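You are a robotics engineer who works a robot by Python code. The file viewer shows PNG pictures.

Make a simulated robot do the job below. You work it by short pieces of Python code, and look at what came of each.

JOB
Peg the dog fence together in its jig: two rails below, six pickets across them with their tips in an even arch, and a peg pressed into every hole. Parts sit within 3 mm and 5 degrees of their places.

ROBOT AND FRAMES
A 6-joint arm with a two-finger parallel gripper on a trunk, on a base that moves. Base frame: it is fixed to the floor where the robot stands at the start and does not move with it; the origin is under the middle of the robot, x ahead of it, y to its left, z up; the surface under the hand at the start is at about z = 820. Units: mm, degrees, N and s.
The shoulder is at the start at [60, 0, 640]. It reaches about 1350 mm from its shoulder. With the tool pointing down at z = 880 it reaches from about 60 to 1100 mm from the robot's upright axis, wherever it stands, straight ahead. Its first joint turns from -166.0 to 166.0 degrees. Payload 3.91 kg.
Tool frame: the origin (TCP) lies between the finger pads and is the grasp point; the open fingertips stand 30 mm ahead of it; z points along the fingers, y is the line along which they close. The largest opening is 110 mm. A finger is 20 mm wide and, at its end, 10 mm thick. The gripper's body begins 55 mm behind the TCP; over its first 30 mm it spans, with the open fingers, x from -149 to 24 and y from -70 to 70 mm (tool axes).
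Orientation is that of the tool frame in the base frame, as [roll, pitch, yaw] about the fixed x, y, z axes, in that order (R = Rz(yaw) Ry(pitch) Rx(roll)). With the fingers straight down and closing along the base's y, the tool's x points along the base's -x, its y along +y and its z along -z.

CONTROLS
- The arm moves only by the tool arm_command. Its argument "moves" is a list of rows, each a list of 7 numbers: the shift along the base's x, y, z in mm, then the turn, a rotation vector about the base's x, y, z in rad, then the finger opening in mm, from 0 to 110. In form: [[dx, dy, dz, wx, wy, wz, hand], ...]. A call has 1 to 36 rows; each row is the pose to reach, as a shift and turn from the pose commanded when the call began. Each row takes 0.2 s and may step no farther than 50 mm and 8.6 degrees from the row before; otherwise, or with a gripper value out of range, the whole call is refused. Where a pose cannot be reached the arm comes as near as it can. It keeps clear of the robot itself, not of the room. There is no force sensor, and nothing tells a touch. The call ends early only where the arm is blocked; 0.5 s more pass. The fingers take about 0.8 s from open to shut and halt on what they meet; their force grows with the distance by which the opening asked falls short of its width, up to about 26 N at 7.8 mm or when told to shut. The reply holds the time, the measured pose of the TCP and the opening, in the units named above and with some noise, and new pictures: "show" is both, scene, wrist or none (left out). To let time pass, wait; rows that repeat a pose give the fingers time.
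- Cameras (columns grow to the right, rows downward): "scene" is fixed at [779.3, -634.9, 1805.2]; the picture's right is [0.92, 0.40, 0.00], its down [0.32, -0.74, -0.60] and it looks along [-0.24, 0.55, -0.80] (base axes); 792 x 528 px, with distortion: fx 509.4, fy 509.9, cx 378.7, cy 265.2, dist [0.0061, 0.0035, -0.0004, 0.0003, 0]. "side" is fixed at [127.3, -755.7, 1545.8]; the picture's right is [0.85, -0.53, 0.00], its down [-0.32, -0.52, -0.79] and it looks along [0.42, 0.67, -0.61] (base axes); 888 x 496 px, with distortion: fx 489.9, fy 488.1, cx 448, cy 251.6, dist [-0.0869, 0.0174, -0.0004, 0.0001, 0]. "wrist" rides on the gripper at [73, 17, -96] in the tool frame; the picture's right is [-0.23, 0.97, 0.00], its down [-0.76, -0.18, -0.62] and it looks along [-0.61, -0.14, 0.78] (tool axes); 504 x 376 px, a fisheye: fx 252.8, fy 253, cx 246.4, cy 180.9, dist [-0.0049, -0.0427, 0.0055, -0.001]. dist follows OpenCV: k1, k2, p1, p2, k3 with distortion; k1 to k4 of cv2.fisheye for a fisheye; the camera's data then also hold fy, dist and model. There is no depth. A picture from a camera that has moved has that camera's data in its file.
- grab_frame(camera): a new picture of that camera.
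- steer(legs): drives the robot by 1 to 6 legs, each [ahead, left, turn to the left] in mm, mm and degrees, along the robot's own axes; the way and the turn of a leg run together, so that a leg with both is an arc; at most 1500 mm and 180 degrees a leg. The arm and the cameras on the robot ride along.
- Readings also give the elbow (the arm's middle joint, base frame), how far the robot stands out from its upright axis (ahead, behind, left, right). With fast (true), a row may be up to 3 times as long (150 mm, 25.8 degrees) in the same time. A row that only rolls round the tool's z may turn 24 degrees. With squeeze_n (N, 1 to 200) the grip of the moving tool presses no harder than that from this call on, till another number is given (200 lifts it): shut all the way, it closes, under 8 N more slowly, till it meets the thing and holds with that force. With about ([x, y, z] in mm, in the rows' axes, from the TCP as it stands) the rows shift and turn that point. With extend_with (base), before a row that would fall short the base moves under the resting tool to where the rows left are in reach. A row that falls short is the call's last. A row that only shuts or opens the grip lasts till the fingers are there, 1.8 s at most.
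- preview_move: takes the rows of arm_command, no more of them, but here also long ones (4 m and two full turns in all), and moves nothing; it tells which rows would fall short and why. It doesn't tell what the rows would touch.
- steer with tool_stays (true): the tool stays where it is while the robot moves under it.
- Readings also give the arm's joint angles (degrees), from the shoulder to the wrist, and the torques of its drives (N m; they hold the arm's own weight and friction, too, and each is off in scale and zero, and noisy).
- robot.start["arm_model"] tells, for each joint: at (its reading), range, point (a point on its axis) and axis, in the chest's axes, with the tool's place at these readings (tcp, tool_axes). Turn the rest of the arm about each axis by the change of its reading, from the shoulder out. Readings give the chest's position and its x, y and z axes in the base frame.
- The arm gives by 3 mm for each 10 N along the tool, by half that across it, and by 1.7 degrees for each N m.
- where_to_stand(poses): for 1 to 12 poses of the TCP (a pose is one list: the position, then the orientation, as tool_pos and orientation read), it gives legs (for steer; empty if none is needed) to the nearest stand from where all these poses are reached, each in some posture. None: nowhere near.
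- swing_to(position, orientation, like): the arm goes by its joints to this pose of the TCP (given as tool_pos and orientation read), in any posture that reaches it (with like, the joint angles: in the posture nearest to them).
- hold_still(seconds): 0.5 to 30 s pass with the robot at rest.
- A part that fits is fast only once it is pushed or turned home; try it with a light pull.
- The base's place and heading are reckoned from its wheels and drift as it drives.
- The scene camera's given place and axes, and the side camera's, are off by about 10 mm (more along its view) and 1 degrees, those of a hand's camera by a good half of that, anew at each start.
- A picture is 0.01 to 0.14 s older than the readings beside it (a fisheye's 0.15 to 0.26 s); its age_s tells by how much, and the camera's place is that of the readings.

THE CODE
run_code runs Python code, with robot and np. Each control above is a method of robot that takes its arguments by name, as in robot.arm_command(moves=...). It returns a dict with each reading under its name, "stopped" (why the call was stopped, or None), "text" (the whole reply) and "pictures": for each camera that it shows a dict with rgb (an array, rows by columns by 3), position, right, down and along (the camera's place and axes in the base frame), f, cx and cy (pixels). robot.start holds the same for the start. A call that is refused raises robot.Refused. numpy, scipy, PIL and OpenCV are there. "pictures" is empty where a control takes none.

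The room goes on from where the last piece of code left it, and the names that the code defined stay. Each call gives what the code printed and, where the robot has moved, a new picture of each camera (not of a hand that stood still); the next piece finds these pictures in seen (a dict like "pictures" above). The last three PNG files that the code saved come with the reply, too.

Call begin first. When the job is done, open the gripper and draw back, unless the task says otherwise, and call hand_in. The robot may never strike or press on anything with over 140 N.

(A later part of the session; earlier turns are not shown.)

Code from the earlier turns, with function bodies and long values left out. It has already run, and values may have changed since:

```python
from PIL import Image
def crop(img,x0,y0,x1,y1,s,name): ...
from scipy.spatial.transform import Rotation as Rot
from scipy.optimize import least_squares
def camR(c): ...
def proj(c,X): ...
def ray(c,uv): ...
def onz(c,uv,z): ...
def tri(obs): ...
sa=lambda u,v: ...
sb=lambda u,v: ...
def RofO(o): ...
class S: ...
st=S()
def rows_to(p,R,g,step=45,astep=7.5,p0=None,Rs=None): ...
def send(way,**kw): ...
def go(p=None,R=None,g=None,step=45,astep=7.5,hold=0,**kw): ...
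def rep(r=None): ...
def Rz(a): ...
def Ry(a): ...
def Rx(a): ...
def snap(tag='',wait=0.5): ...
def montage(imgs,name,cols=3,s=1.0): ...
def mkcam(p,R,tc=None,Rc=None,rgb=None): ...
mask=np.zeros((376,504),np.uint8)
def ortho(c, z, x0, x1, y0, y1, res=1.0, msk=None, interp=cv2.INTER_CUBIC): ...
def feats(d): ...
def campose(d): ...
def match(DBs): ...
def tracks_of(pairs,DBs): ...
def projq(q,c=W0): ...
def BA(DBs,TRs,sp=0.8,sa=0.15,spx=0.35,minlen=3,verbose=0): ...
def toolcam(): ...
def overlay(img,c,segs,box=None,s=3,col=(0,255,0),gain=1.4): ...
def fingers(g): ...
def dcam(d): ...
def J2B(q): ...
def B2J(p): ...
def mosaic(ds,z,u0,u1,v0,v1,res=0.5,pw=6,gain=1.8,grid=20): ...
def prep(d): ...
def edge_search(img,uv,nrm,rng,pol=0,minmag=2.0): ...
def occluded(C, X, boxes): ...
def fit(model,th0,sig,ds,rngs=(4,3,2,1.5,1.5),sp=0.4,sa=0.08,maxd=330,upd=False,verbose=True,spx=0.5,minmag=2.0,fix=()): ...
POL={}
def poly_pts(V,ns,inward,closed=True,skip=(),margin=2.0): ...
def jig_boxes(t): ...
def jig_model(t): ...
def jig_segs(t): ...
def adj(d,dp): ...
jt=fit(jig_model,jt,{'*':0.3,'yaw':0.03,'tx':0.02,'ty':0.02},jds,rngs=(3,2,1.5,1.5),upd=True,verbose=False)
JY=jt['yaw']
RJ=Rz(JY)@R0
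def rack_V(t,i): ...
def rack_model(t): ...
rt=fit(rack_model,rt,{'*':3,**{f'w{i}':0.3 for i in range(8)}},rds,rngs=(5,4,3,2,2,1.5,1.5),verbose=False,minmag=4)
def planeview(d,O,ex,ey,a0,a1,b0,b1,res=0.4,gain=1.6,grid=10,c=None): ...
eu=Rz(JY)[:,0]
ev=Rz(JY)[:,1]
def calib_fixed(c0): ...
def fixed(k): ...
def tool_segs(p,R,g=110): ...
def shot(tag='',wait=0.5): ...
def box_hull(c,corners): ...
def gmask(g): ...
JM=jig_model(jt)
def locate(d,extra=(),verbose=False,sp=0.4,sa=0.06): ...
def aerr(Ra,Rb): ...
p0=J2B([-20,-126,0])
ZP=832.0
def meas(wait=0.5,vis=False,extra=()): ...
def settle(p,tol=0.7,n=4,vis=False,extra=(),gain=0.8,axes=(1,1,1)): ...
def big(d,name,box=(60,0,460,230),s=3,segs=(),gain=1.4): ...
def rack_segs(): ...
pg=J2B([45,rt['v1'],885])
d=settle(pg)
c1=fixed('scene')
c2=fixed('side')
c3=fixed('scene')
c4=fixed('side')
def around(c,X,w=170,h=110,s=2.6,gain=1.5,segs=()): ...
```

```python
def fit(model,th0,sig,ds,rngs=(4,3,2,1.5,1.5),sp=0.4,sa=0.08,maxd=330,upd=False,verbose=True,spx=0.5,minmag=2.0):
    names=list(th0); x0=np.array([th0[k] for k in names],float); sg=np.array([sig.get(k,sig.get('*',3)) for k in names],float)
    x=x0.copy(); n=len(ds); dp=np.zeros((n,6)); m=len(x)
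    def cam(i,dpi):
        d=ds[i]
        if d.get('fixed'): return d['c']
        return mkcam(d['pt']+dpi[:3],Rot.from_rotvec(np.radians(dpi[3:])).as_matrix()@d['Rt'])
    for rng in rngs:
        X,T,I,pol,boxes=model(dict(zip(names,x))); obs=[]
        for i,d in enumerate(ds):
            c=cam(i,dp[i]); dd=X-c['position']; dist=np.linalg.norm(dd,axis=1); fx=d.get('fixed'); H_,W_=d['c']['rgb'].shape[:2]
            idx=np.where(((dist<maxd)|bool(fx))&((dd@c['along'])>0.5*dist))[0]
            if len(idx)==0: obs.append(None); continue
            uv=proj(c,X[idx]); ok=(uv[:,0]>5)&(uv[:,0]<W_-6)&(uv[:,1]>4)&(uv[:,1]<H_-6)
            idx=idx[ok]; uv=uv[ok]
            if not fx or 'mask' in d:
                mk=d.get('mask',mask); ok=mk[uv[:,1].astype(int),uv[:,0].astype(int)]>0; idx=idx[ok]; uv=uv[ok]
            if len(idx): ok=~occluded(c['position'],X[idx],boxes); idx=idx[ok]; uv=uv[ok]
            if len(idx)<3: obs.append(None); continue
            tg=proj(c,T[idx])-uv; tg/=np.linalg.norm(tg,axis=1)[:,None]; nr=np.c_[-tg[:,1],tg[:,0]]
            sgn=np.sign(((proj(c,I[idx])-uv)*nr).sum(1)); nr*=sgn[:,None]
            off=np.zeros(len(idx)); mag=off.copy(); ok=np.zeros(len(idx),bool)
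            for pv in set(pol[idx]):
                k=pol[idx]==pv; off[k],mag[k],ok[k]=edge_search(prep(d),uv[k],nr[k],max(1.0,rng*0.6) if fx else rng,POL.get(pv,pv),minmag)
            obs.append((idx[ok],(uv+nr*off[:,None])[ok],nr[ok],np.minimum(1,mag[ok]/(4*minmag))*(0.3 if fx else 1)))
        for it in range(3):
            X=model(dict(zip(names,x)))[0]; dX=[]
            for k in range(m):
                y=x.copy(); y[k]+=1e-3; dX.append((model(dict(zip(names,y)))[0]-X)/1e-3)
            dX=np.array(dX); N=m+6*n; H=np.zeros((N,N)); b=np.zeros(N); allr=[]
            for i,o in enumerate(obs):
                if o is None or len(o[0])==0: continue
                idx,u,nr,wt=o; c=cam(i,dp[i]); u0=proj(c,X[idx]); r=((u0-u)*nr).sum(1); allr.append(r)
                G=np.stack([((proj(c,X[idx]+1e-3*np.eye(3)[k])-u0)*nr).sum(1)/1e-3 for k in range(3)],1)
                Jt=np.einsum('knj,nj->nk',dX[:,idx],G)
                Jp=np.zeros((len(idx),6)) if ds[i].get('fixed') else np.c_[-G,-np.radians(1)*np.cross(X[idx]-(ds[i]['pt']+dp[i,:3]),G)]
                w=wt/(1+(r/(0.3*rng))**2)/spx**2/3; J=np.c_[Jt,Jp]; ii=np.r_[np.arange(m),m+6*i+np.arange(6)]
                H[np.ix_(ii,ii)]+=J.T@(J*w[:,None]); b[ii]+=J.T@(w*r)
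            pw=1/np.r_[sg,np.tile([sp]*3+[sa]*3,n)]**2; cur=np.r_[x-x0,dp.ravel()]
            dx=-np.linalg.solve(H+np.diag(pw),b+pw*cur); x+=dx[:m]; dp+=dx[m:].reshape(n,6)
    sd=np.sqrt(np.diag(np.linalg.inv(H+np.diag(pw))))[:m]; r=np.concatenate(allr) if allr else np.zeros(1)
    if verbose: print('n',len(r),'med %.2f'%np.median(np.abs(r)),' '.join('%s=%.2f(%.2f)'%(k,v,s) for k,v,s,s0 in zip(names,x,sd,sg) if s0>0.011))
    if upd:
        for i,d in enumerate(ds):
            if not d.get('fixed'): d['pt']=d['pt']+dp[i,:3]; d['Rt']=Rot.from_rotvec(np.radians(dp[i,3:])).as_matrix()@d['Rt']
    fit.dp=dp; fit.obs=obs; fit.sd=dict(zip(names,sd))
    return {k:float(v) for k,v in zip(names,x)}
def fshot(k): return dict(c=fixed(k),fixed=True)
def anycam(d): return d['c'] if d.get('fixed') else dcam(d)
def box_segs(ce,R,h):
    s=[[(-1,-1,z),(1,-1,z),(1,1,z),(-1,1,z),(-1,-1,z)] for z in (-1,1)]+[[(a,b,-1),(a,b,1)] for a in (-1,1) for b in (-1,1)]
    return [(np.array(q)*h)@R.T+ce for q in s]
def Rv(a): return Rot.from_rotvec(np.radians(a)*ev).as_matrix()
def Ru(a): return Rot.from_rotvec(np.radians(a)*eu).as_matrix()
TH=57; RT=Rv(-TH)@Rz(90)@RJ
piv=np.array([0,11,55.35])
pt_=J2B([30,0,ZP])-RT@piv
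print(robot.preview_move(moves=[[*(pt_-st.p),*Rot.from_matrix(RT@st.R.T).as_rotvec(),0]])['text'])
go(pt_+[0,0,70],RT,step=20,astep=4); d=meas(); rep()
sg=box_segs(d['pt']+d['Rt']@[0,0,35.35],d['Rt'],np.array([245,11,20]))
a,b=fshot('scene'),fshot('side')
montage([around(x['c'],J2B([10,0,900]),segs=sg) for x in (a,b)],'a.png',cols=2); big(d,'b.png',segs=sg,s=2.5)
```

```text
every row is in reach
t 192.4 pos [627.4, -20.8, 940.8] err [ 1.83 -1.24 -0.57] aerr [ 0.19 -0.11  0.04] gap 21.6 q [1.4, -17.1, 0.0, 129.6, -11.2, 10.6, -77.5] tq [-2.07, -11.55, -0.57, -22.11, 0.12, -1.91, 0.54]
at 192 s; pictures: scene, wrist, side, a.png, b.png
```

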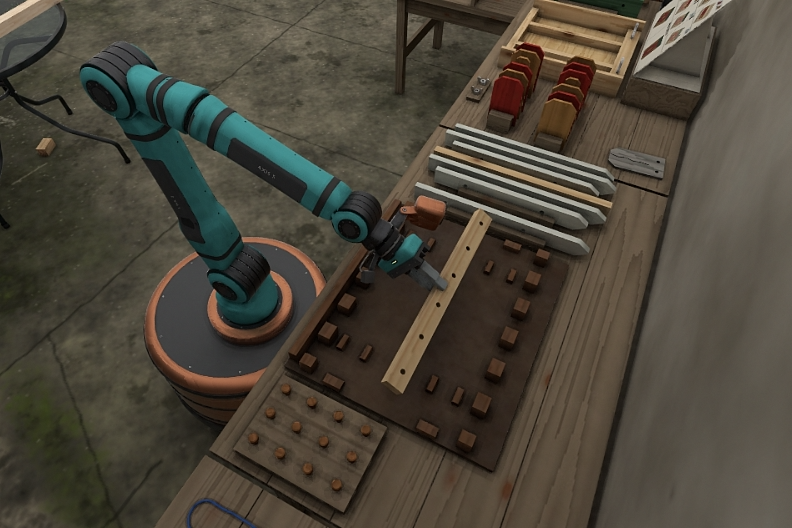

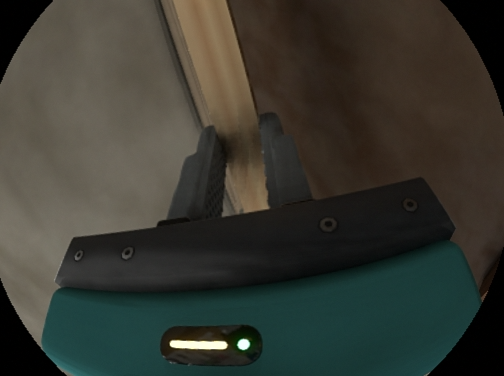

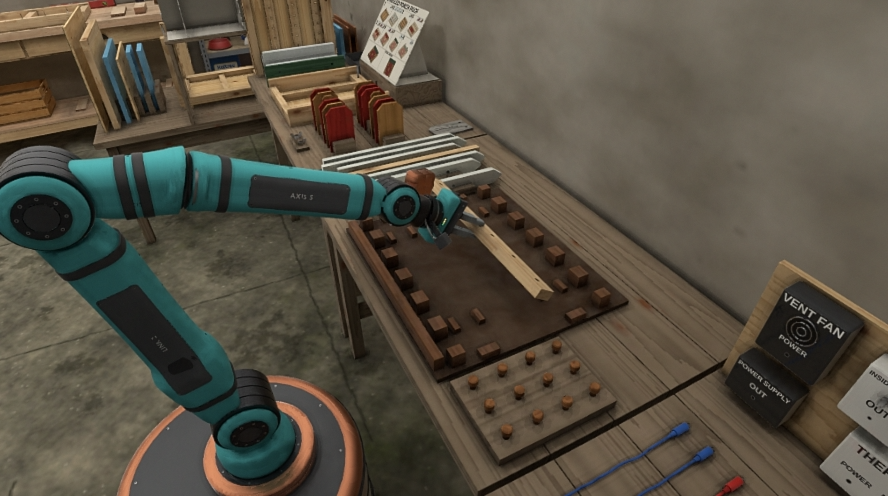

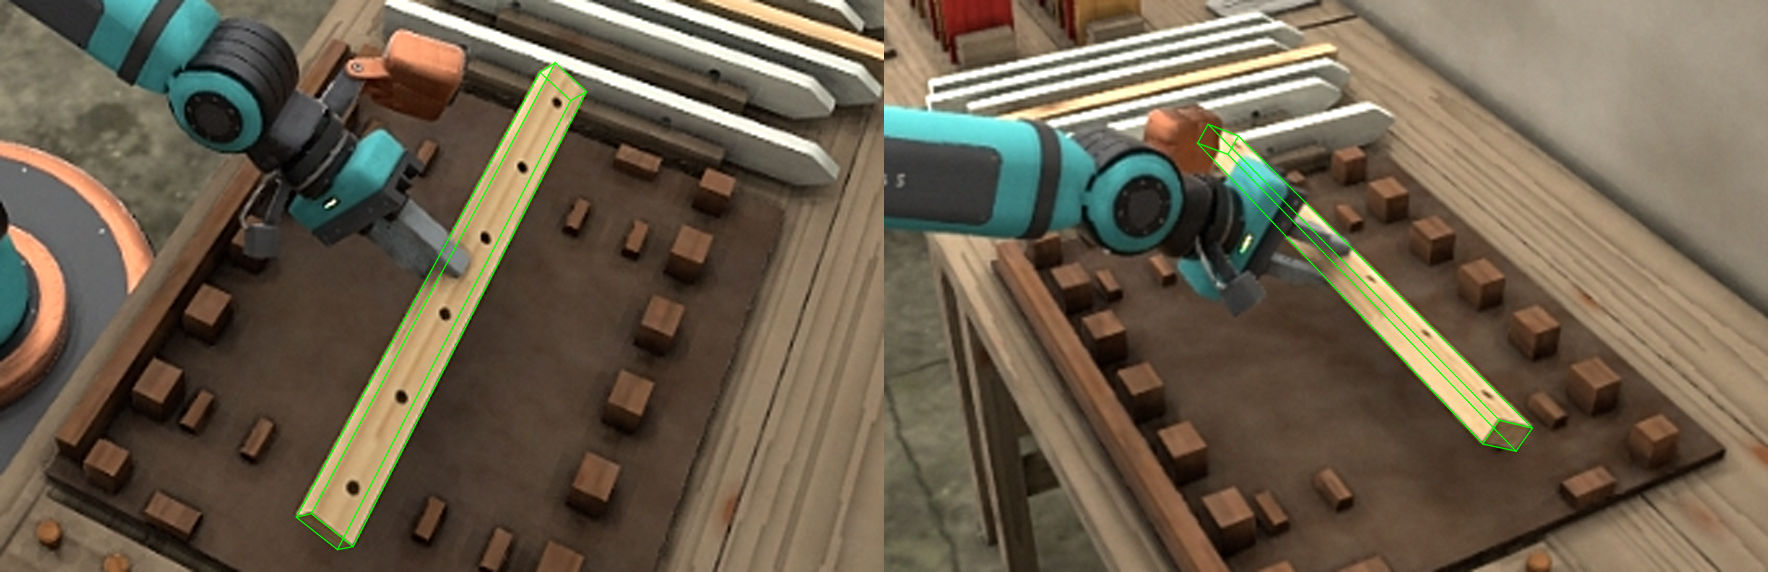

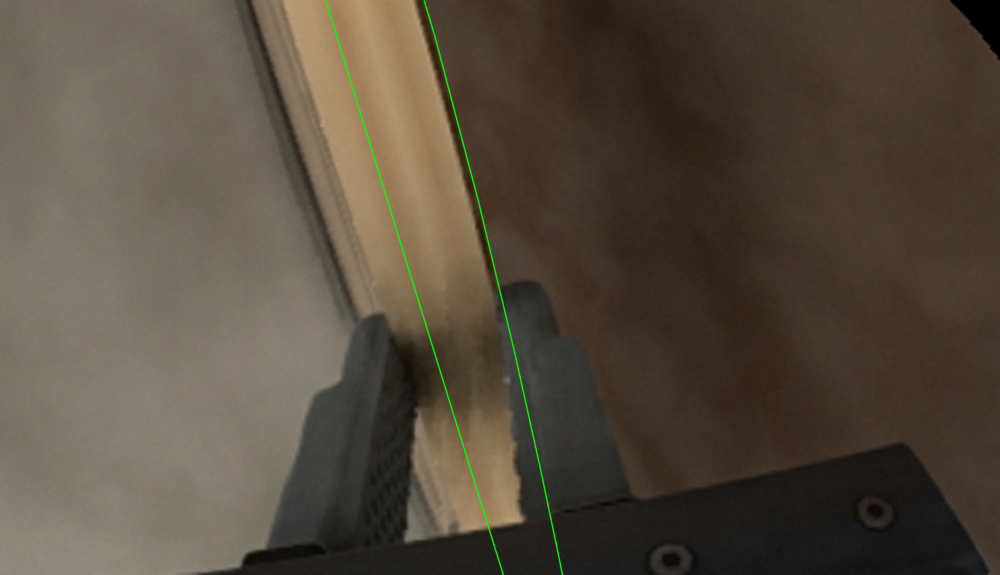

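```python
AM=robot.start['arm_model']; CH=np.array([61.,-0.5,639.3]); CHR=Ry(0.14)
def FK(q,allp=False):
    R=np.eye(3); t=np.zeros(3); pts=[]
    for i in range(7):
        a=np.array(AM['axis'][i]); p=np.array(AM['point'][i]); pts.append(CH+CHR@(R@p+t))
        if np.linalg.norm(a)<0.5: continue
        Ri=Rot.from_rotvec(a/np.linalg.norm(a)*np.radians(q[i]-AM['at'][i])).as_matrix()
        t=t+R@(p-Ri@p); R=R@Ri
    pos=CH+CHR@(R@np.array(AM['tcp'])+t); Rt=CHR@R@np.array(AM['tool_axes']).T
    return (pos,Rt,pts) if allp else (pos,Rt)
def IK(p,R,q0):
    def f(x):
        q=np.insert(x,2,0); a,b=FK(q); return np.r_[a-p,5*aerr(b,R)]
    return np.insert(least_squares(f,np.delete(np.array(q0,float),2)).x,2,0)
print(FK(st.last['joint angles'])[0],st.last['tool_pos'])
for th in (57,53):
  for hd in (0,-6,-10):
    for u in (30,45):
        R=Rz(hd)@Rv(-th)@Rz(90)@RJ; p=J2B([u,0,ZP])-R@piv
        print(th,hd,u,IK(p,R,st.last['joint angles']))
for v in (-210,-42,126,210):
    R=Ru(-60)@RJ; p=J2B([30,v-17,854])-R@np.array([0,8,57]); print(v,R[:,1],IK(p,R,[0,0,0,100,60,60,0]))
```

```text
[624.46 -22.8  941.95] [627.4, -20.8, 940.8]
57 0 30 [  0.87 -13.94   0.   135.06 -54.35   3.22 -34.08]
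57 0 45 [  0.99 -12.36   0.   133.77 -57.83   2.98 -30.66]
57 -6 30 [ -2.31 -13.62   0.   134.81 -77.14  10.57  -6.4 ]
57 -6 45 [ -2.09 -12.05   0.   133.52 -78.49  10.32  -5.14]
57 -10 30 [ -4.37 -13.21   0.   134.48 -78.96  15.62  -1.3 ]
57 -10 45 [ -4.07 -11.65   0.   133.18 -79.87  15.32  -0.52]
53 0 30 [  0.95 -13.5    0.   133.04 -18.13   7.85 -70.29]
53 0 45 [  1.06 -11.94   0.   131.74 -18.15   7.57 -70.33]
53 -6 30 [ -1.99 -13.21   0.   132.81 -50.51  12.42 -32.97]
53 -6 45 [ -1.78 -11.66   0.   131.51 -51.    12.12 -32.58]
53 -10 30 [ -3.89 -12.83   0.   132.5  -59.25  16.59 -20.94]
53 -10 45 [ -3.61 -11.29   0.   131.2  -59.69  16.26 -20.63]
-210 [ 0.03  0.5  -0.87] [  2.33   6.09   0.   113.77 -62.83  76.86  27.13]
-42 [ 0.03  0.5  -0.87] [-13.03   8.55   0.   110.73 -56.02  88.65  33.47]
126 [ 0.03  0.5  -0.87] [-26.28  14.6    0.   102.74 -49.34  99.1   39.  ]
210 [ 0.03  0.5  -0.87] [-31.85  18.71   0.    96.92 -46.42 103.95  41.12]
at 192 s; pictures: none, as the robot has not moved
```

```python
def rail_down(piv,u=22):
    global RT
    RT=Rz(-8)@Rv(-55)@Rz(90)@RJ
    tgt=J2B([u,0,ZP])-RT@piv
    go(tgt+[0,0,60],RT,step=25,astep=2.5); go(tgt+[0,0,15],step=10); d=settle(tgt+[0,0,15]); print(aerr(d['Rt'],RT))
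    go(st.p-[0,0,13.5],step=4); d=settle(tgt+[0,0,1.2],tol=0.6)
    for x in (245,0,-245): print('corner',B2J(d['pt']+d['Rt']@(piv+[x,0,0])))
    rep(); return d
d=rail_down(piv)
```

```text
[ 0.02 -0.1   0.11]
corner [ -11.5  -243.45  834.3 ]
corner [ 22.23  -0.78 834.44]
corner [ 55.96 241.89 834.58]
t 204.9 pos [620.1, -14.7, 875.2] err [ 0.46 -1.29  0.77] aerr [-0.    0.    0.14] gap 21.6 q [-2.9, -14.5, 0.0, 134.3, -63.7, 13.4, -18.3] tq [-2.36, -13.29, -0.37, -21.15, -0.04, -0.95, 0.43]
at 205 s; pictures: scene, wrist, side
```

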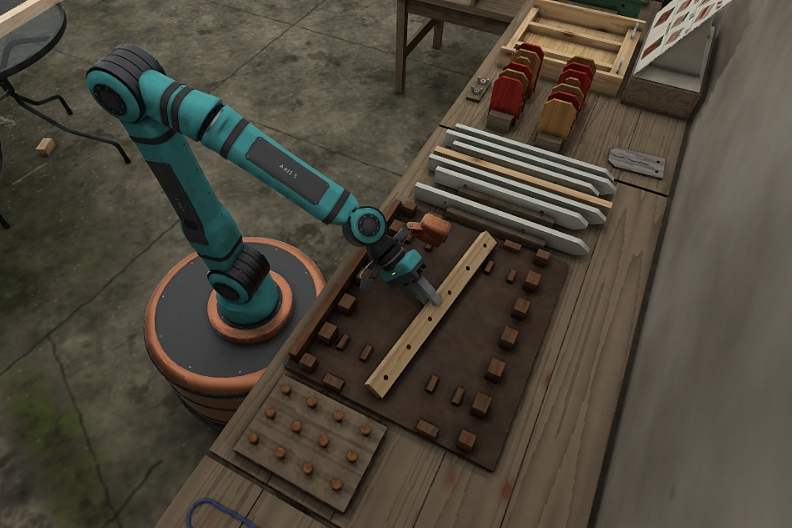

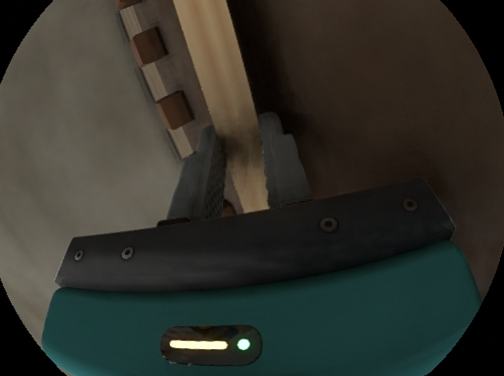

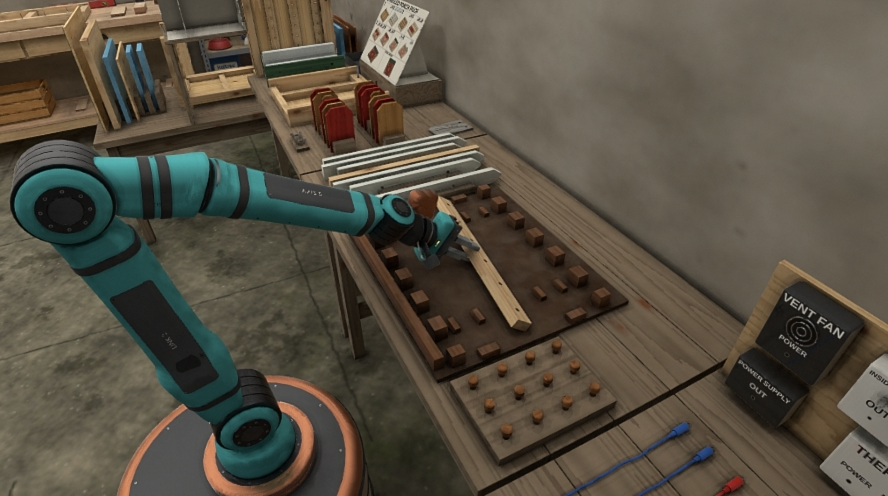

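```python
def rail_release(dz):
    nl=st.R[:,1]; h=-st.R[:,2].copy(); h[2]=0; h/=np.linalg.norm(h)
    go(st.p-[0,0,dz]); go(g=26,hold=1); go(st.p-1.5*nl); go(g=32,hold=1); go(st.p-3*nl); go(g=38,hold=1)
    d=meas(); print('finger corner z',(d['pt']+d['Rt']@[0,d['gap']/2+10,30])[2]); a=d['c']['rgb']
    go(st.p+h*12,step=2); b=meas()['c']['rgb']
    go(st.p+h*18,step=2); c=meas()['c']['rgb']
    montage([a[:240],b[:240],c[:240]],'a.png'); rep()
rail_release(1.5)
```

```text
finger corner z 835.6713406414168
t 214.4 pos [593.6, -8.8, 876.1] err [ 0.78 -1.06 -0.52] aerr [0.06 0.29 0.14] gap 37.7 q [-4.1, -17.3, 0.0, 136.2, -61.3, 14.8, -20.2] tq [-1.89, -8.7, -0.47, -20.3, 0.11, -0.95, 0.4]
at 214 s; pictures: scene, wrist, side, a.png
```

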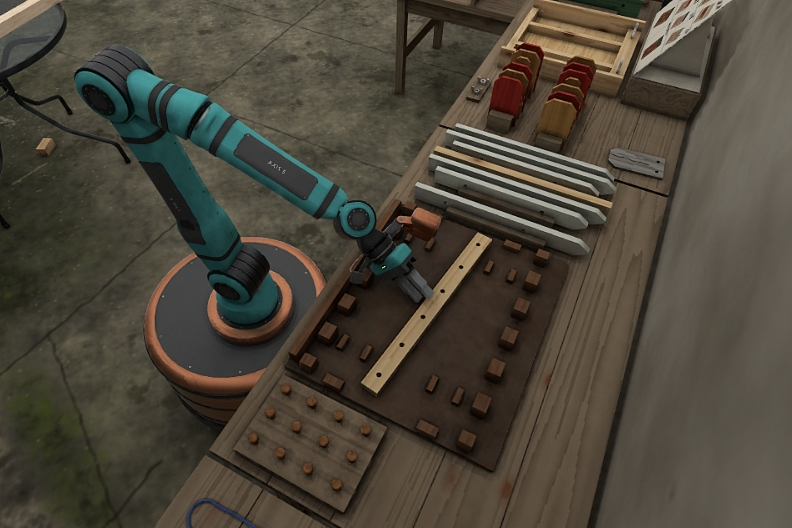

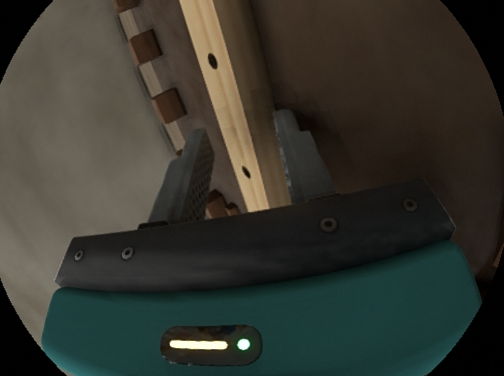

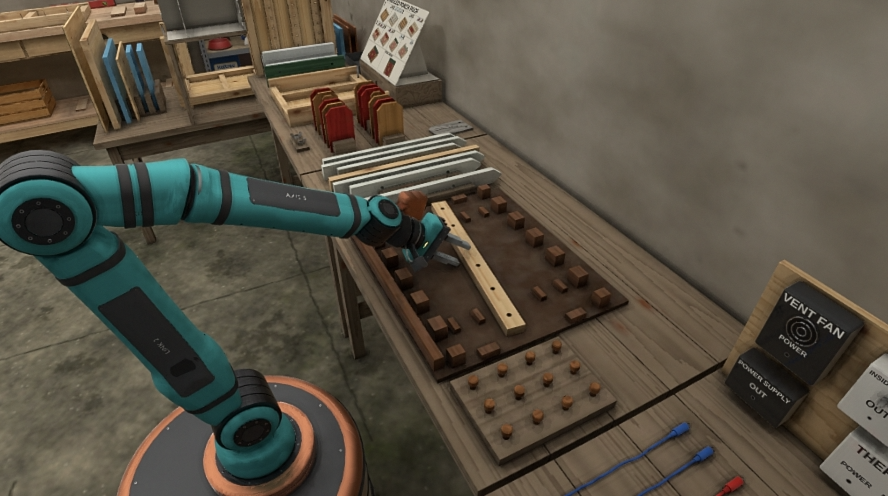

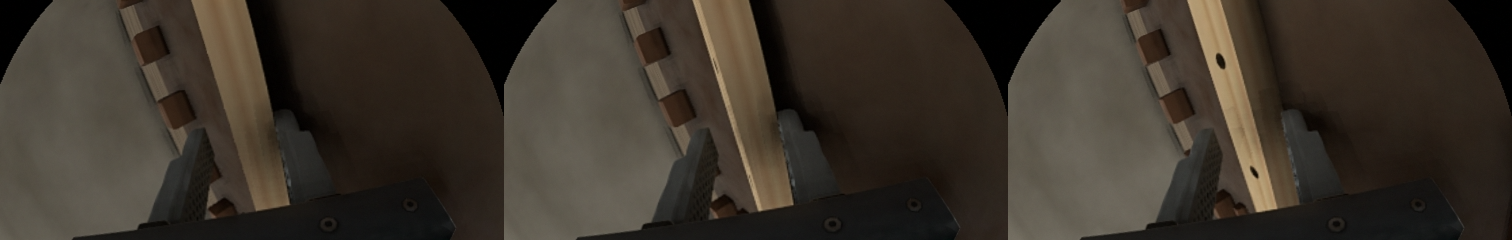

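```python
RQ=Rz(90)@RJ
def rail_clear():
    go(st.p-25*st.R[:,2]+[0,0,8],step=10); go(st.p+[15,0,70],step=20); go(J2B([0,0,970]),Rz(-8)@RQ,g=64,astep=4)
rail_clear()
def circ(ce,R,r,n=16):
    a=np.linspace(0,2*np.pi,n,endpoint=False); u=np.c_[np.cos(a),np.sin(a),0*a]@R.T; t=np.c_[-np.sin(a),np.cos(a),0*a]@R.T
    return ce+u*r,ce+u*r+0.3*t,ce+u*(r-0.3)
def cat(parts,boxes):
    return tuple(np.concatenate([p[k] for p in parts]) for k in range(3))+(np.concatenate([np.full(len(p[0]),p[3]) for p in parts]),boxes)
def partR(t,s=''): return Rz(JY+t['w'+s])@Rx(t.get('rx'+s,0))@Ry(t.get('ry'+s,0))
def rail_parts(t,s=''):
    R=partR(t,s); O=J2B([t['u'+s],t['v'+s],t['z'+s]]); L=t.get('L',490)/2; W=t.get('W',40)/2
    V=np.array([[-W,-L,0],[W,-L,0],[W,L,0],[-W,L,0]])@R.T+O
    ps=[poly_pts(V,[10,70,10,70],O)+(1,)]
    for k in range(6): ps.append(circ(O+R@[t.get('hx',0),(k-2.5)*t.get('hp',84.1)+t.get('hy',0),0],R,t.get('hr',5.5))+(-1,))
    return ps,[(O-R[:,2]*11,R,np.array([W,L,11]))]
FIX=[]   # extra occluding boxes
def withjig(ps,bx): return cat(ps+[(JM[0],JM[1],JM[2],1)],bx+JM[4]+FIX)
def rail_model(t): return withjig(*rail_parts(t))
def segs_of(ps): return [np.vstack([p[0],p[0][:1]]) for p in ps]
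rs_=[]
for v,u in ((-190,-30),(-60,-15),(100,5),(250,25)):
    go(J2B([u,v,935])); rs_.append(shot('rail'))
r1=fit(rail_model,dict(u=-2,v=0,z=854,w=-8),dict(u=10,v=5,z=0.5,w=3),rs_,rngs=(14,10,7,5,3,2,1.5),minmag=4)
r1=fit(rail_model,dict(r1,L=490,W=40,hx=0,hy=0,hp=84.1,hr=5.5,rx=0,ry=0),{'*':1,'hp':0.2},rs_,rngs=(2,1.5,1.5),upd=True)
montage([overlay(d['c']['rgb'],dcam(d),segs_of(rail_parts(r1)[0]),(100,0,400,220),s=3,gain=1.1) for d in rs_],'a.png',cols=2)
```

```text
n 1000 med 0.16 u=1.74(0.11) v=2.79(0.13) z=854.91(0.28) w=-7.88(0.03)
n 1018 med 0.12 u=1.73(0.12) v=2.90(0.20) z=854.38(0.36) w=-7.86(0.04) L=490.29(0.41) W=40.65(0.16) hx=0.17(0.11) hy=0.00(0.21) hp=84.03(0.07) hr=5.31(0.07) rx=0.10(0.14) ry=-0.10(0.93)
at 229 s; pictures: scene, wrist, side, a.png
```

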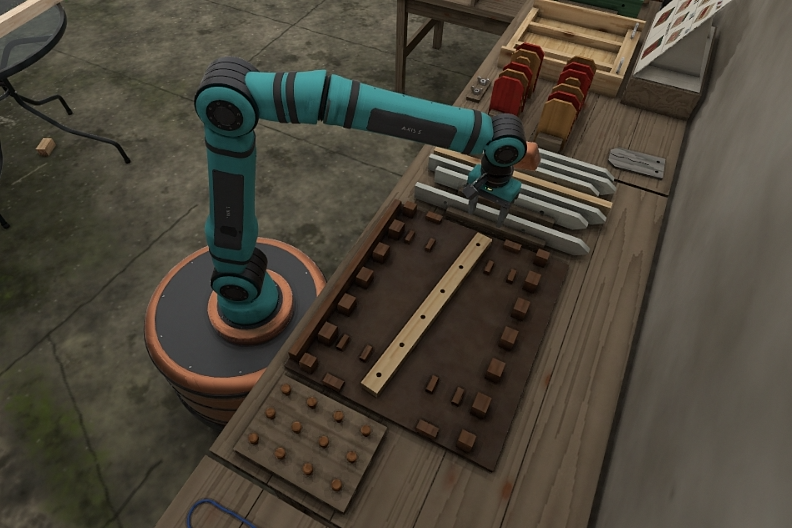

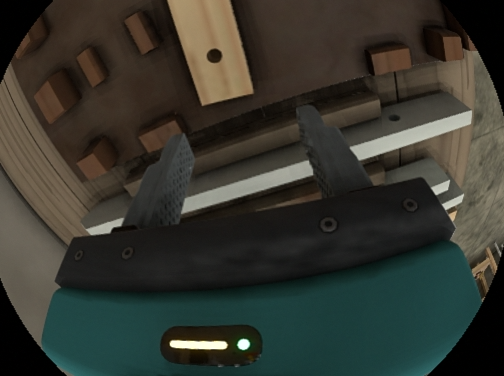

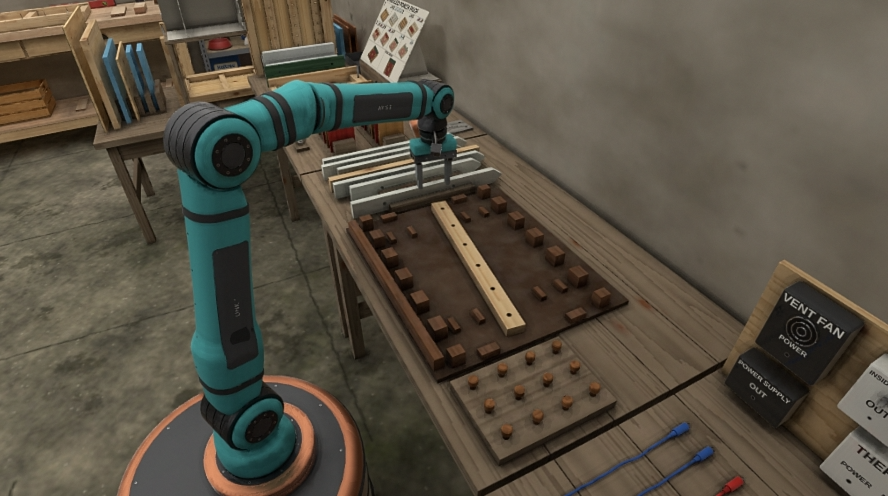

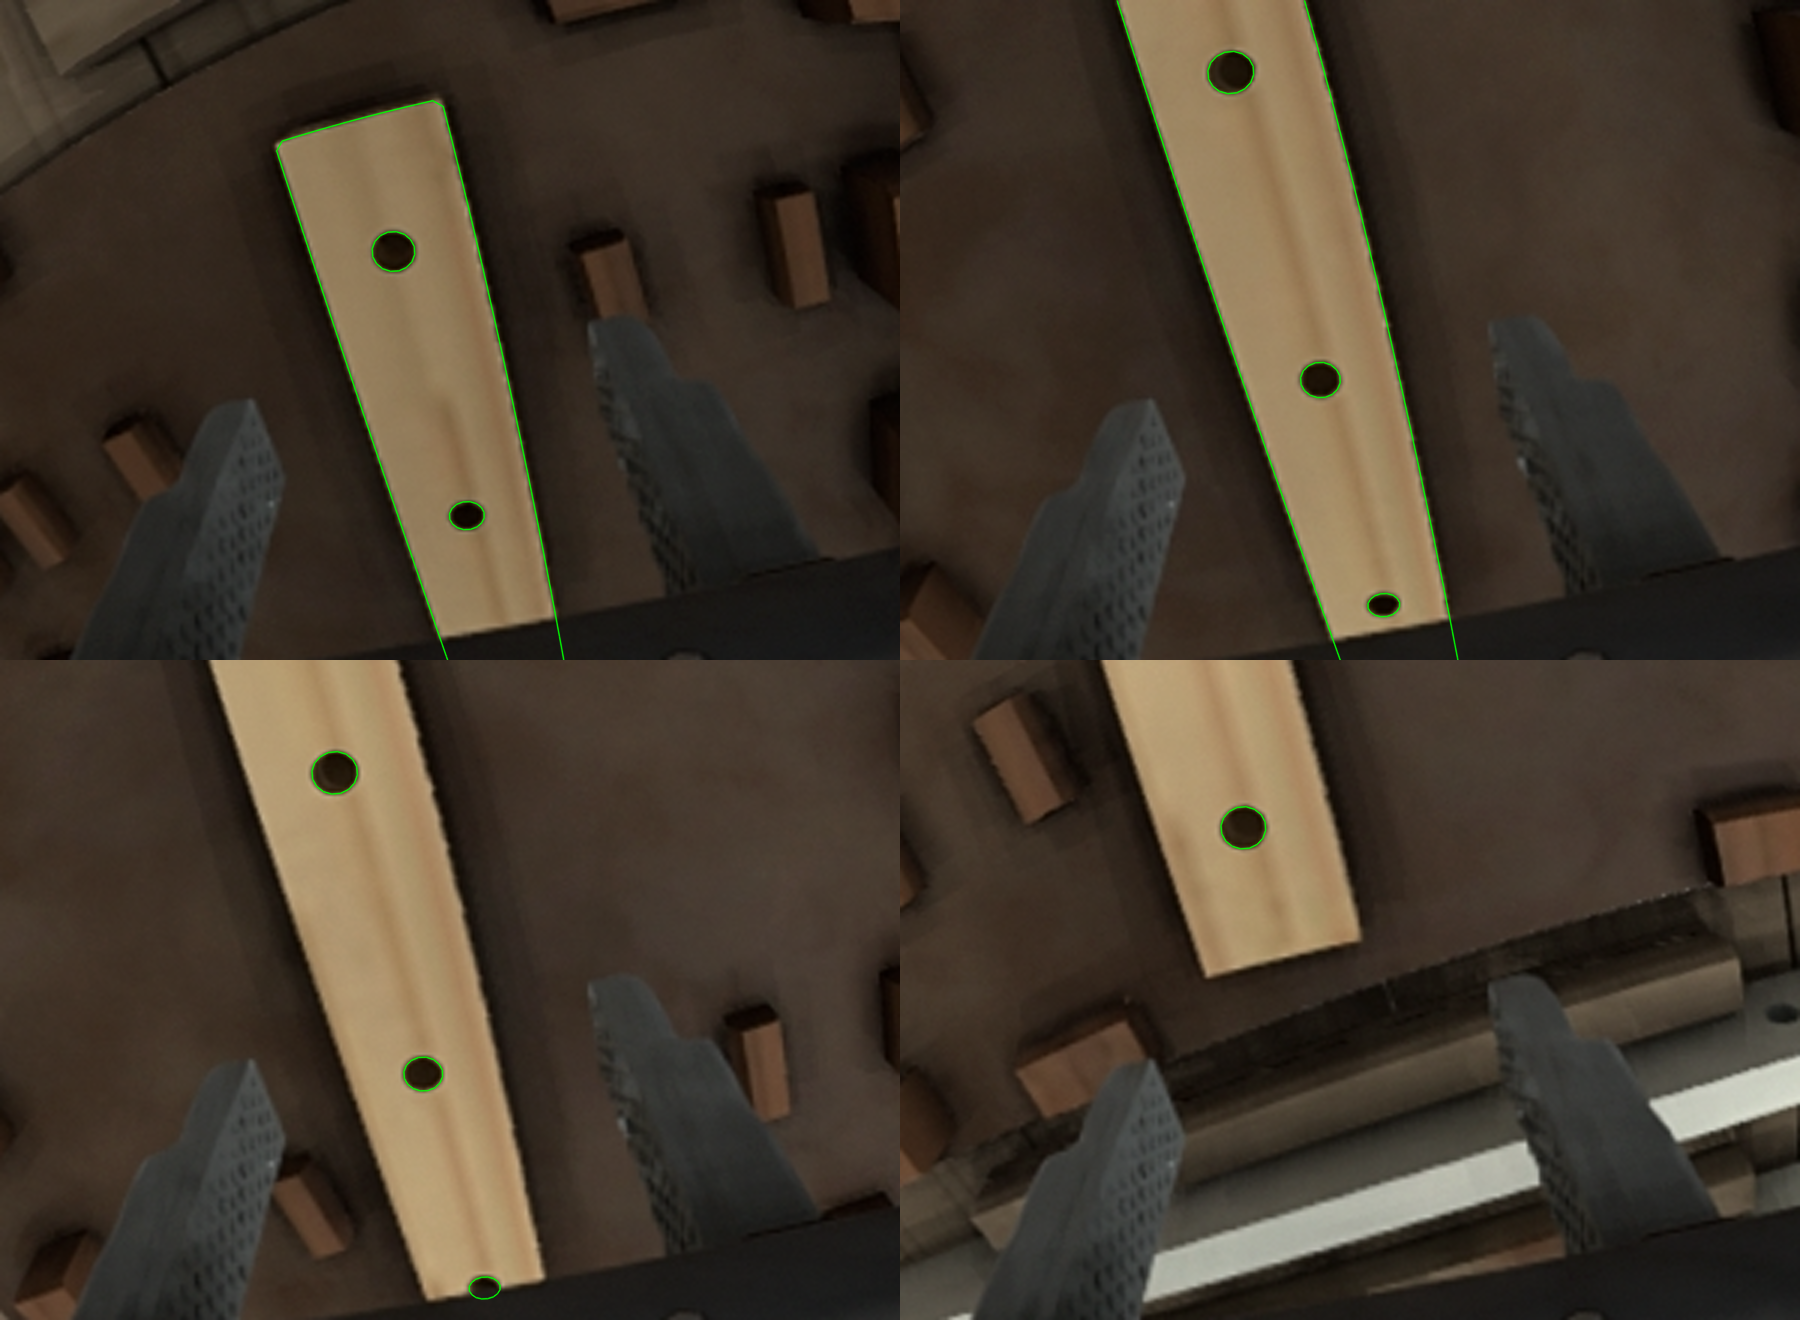

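```python
def rail_pick(r):
    R=Rz(r['w'])@RQ; pg=J2B([r['u'],r['v'],866.5])
    go(pg+[0,0,60],R,g=56); go(pg+[0,0,25],step=15); d=settle(pg+[0,0,25])
    go(st.p-[0,0,25],step=8); d=settle(pg,tol=0.6)
    go(g=0,hold=2); d=meas(); print('gap',d['gap'])
    t=fit(rail_model,dict(u=r['u'],v=r['v'],z=854.2,w=r['w']),dict(u=1,v=0.3,z=0.2,w=0.5),[d],rngs=(3,2,1.5),upd=True)
    return d,t
def inhand(d,t,s=''):
    return d['Rt'].T@(J2B([t['u'+s],t['v'+s],t['z'+s]])-d['pt']), d['Rt'].T@partR(t,s)
def predict(d,ih):
    O=B2J(d['pt']+d['Rt']@ih[0]); e=Rot.from_matrix(Rz(-JY)@d['Rt']@ih[1]).as_euler('ZXY',degrees=True)
    return dict(u=O[0],v=O[1],z=O[2],w=e[0],rx=e[1],ry=e[2])
def tool_for(t,ih):
    R=partR(t)@ih[1].T; return J2B([t['u'],t['v'],t['z']])-R@ih[0],R
d,t=rail_pick(r1); IH=inhand(d,t); print(IH[0])
go(st.p+[0,0,45],step=10)
p,R=tool_for(dict(u=105,v=0,z=854+45,w=0),IH); go(p,R,step=25,astep=3)
go(p-[0,0,24],step=10); d=meas()
t0=predict(d,IH); print({k:round(v,2) for k,v in t0.items()})
t=fit(rail_model,t0,dict(u=0.6,v=0.6,z=0.5,w=0.3,rx=0.3,ry=0.3),[d,fshot('scene'),fshot('side')],rngs=(3,2,1.5),upd=True)
big(d,'a.png',segs=segs_of(rail_parts(t)[0])+jig_segs(jt),box=(0,0,504,250),s=2.5)
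```

```text
gap 39.5
n 108 med 0.18 u=1.57(0.35) v=3.23(0.20) z=854.31(0.18) w=-8.03(0.20)
[-1.28 -0.14 10.82]
{'u': np.float64(104.71), 'v': np.float64(-2.59), 'z': np.float64(875.4), 'w': np.float64(0.06), 'rx': np.float64(0.3), 'ry': np.float64(0.08)}
n 1654 med 0.12 u=104.76(0.20) v=-2.31(0.21) z=875.35(0.29) w=0.21(0.11) rx=0.35(0.13) ry=0.01(0.29)
at 246 s; pictures: scene, wrist, side, a.png
```

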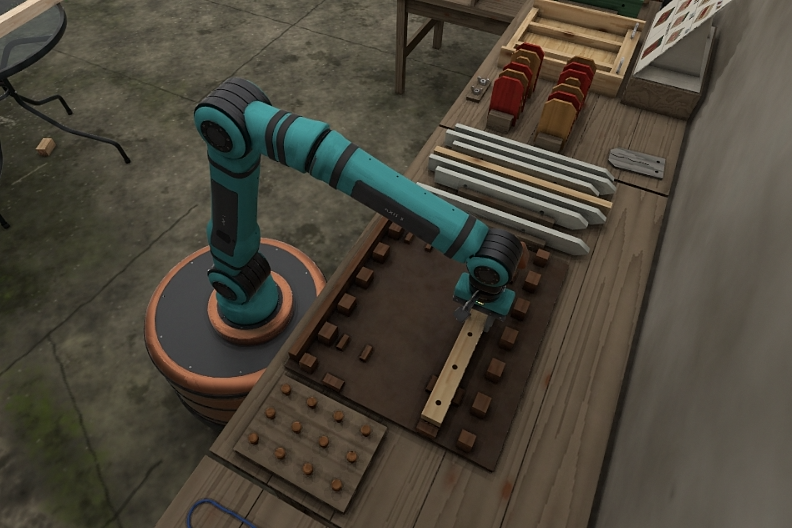

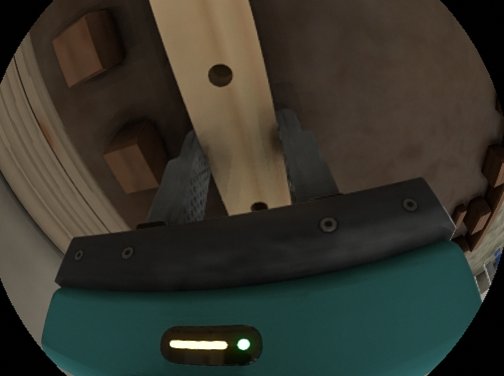

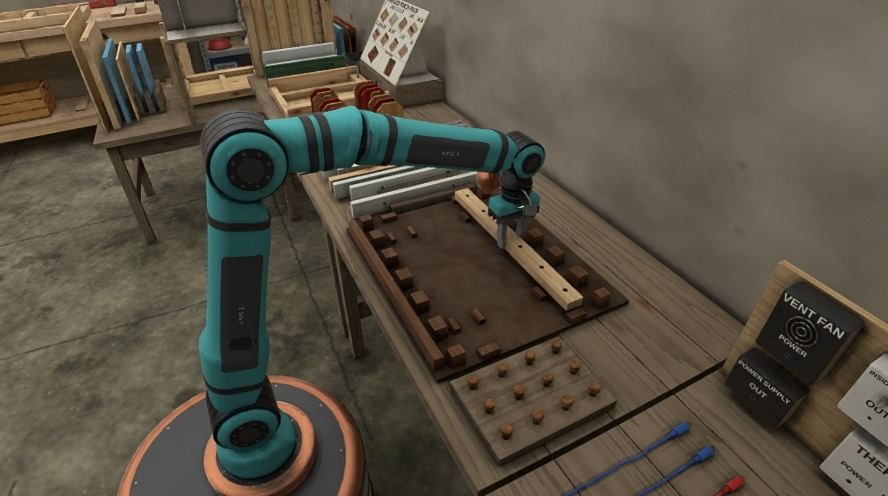

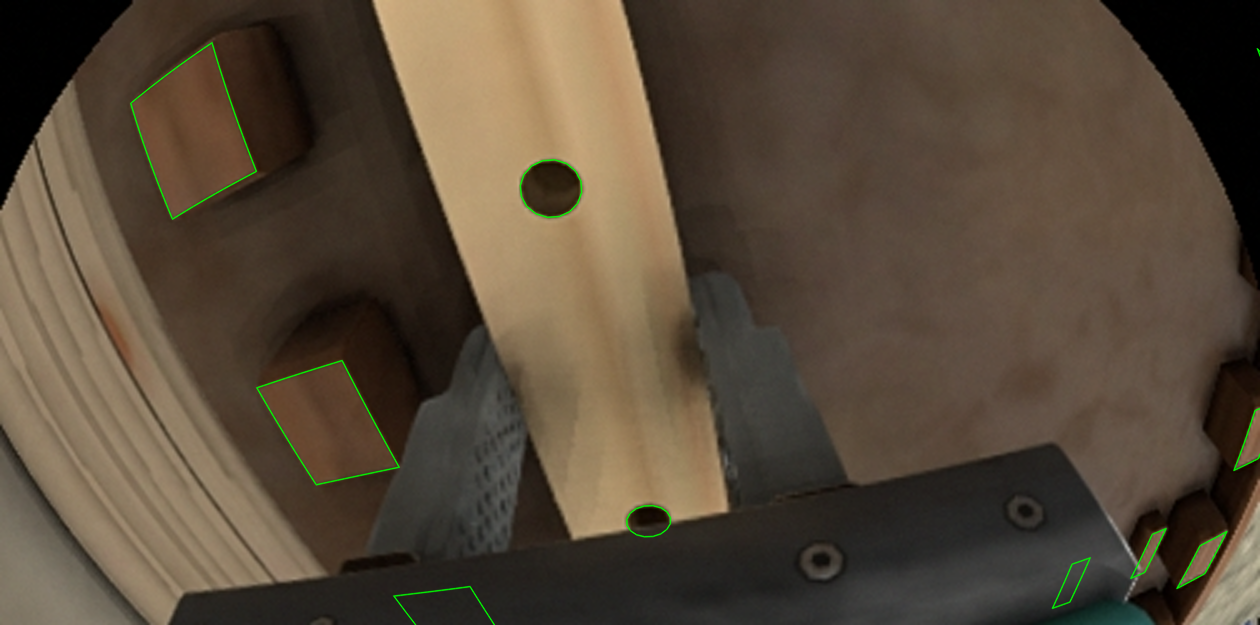

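```python
def fmt(t): return ' '.join('%s=%.2f'%kv for kv in t.items())
def look_held(model,usefixed=True,upd_ih=True):
    global IH
    d=meas(); t0=predict(d,IH)
    t=fit(model,t0,dict(u=0.6,v=0.6,z=0.4,w=0.2,rx=0.15,ry=0.15),[d]+([fshot('scene'),fshot('side')] if usefixed else []),rngs=(3,2,1.5),upd=True,verbose=False)
    return d,t
def correct(t,tg,k=0.9,rot=True):
    O=J2B([t['u'],t['v'],t['z']]); Og=J2B([tg['u'],tg['v'],tg['z']])
    w=Rot.from_matrix(partR(tg)@partR(t).T).as_rotvec()*k*(1 if rot else 0); dR=Rot.from_rotvec(w).as_matrix()
    go(O+dR@(st.p-O)+k*(Og-O),dR@st.R)
def servo(model,tg,tol=0.5,atol=0.1,n=5,ztol=0.8,usefixed=True):
    for i in range(n+1):
        d,t=look_held(model,usefixed); print('  ',fmt(t))
        if max(abs(t['u']-tg['u']),abs(t['v']-tg['v']))<tol and abs(t['z']-tg['z'])<ztol and abs(t['w']-tg['w'])<atol: break
        if i<n: correct(t,tg,0.9 if i==0 else 0.7)
    return d,t
tg=dict(u=105,v=0,z=874,w=0)
d,t=servo(rail_model,tg)
go(st.p-[0,0,t['z']-856],step=4)
d,t=servo(rail_model,dict(tg,z=855.3),tol=0.3,atol=0.08,ztol=0.6,n=7)
rep()
```

```text
u=104.79 v=-2.29 z=875.36 w=0.18 rx=0.32 ry=0.07
   u=105.57 v=0.21 z=874.43 w=0.20 rx=-0.09 ry=-0.15
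   u=105.54 v=0.85 z=873.14 w=-0.36 rx=-0.10 ry=-0.05
   u=105.49 v=0.08 z=874.45 w=0.15 rx=-0.15 ry=0.07
   u=105.02 v=0.47 z=874.55 w=0.15 rx=-0.15 ry=0.07
   u=104.70 v=-0.09 z=873.67 w=-0.31 rx=0.58 ry=-0.16
   u=104.03 v=0.67 z=856.16 w=0.01 rx=0.30 ry=-0.09
   u=105.14 v=-0.33 z=855.65 w=-0.19 rx=0.33 ry=-0.02
   u=105.50 v=-0.68 z=855.09 w=-0.01 rx=-0.09 ry=0.21
   u=105.39 v=0.14 z=855.18 w=-0.16 rx=-0.16 ry=0.19
   u=104.56 v=0.01 z=855.64 w=-0.17 rx=0.09 ry=-0.18
   u=104.81 v=-0.19 z=855.70 w=0.07 rx=0.08 ry=-0.14
t 258.3 pos [741.3, -28.3, 866.6] err [ 1.22 -0.53  1.11] aerr [ 0.32 -0.1  -0.15] gap 39.5 q [2.5, 9.7, 0.0, 100.0, 0.3, 69.8, -88.8] tq [-2.43, -40.92, -0.4, -20.68, 0.19, -0.16, 0.14]
at 258 s; pictures: scene, wrist, side
```

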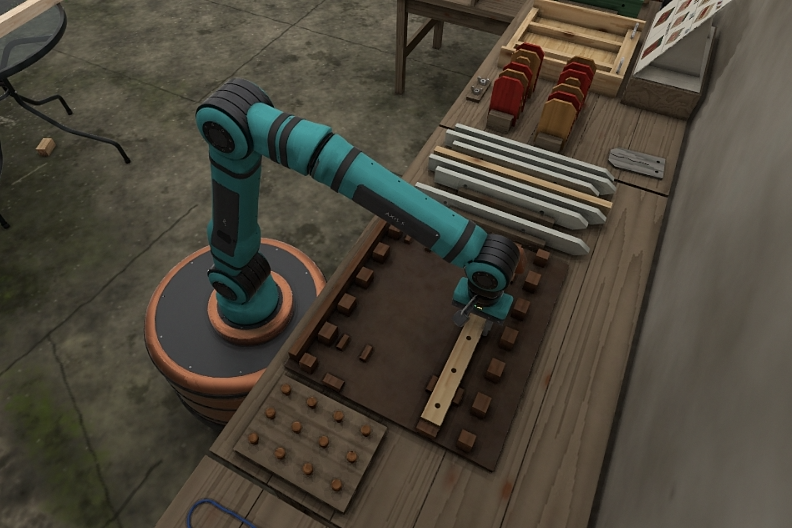

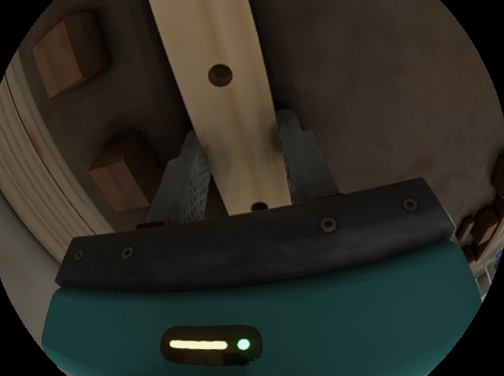

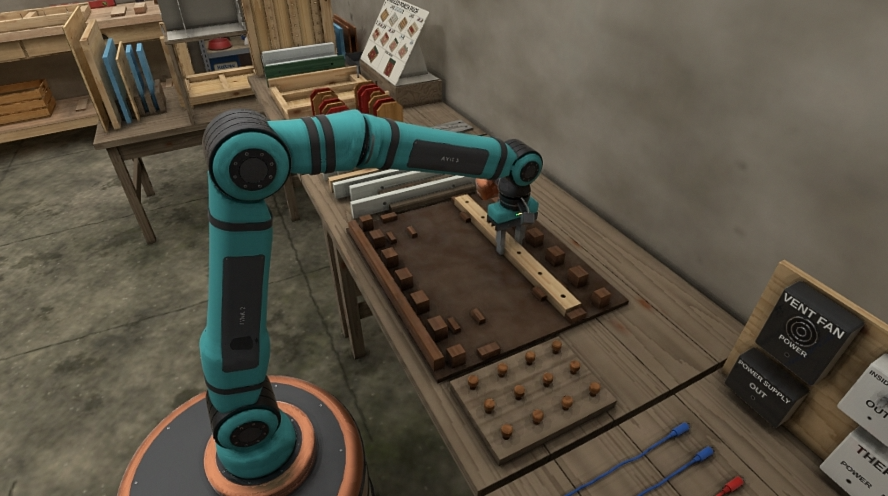

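```python
def rail_letgo_check(u):
    go(g=44,hold=1); go(g=56,hold=1); go(st.p+[0,0,20],step=7); go(st.p+[0,0,45],step=20)
    ds=[]
    for v in (-180,-20,140,250):
        go(J2B([u,v,930]),RQ,g=80); ds.append(shot('rail'))
    t=fit(rail_model,dict(u=u,v=0,z=854.2,w=0),dict(u=2,v=2,z=0.3,w=0.5),ds,rngs=(4,3,2,1.5),minmag=3,upd=True)
    montage([overlay(d['c']['rgb'],dcam(d),segs_of(rail_parts(t)[0])+jig_segs(jt),(60,0,440,220),s=2.2,gain=1.2) for d in ds],'a.png',cols=2)
    return t,ds
railF,dsF=rail_letgo_check(105)
```

```text
n 676 med 0.20 u=104.82(0.10) v=-0.43(0.13) z=854.63(0.23) w=0.12(0.03)
at 271 s; pictures: scene, wrist, side, a.png
```

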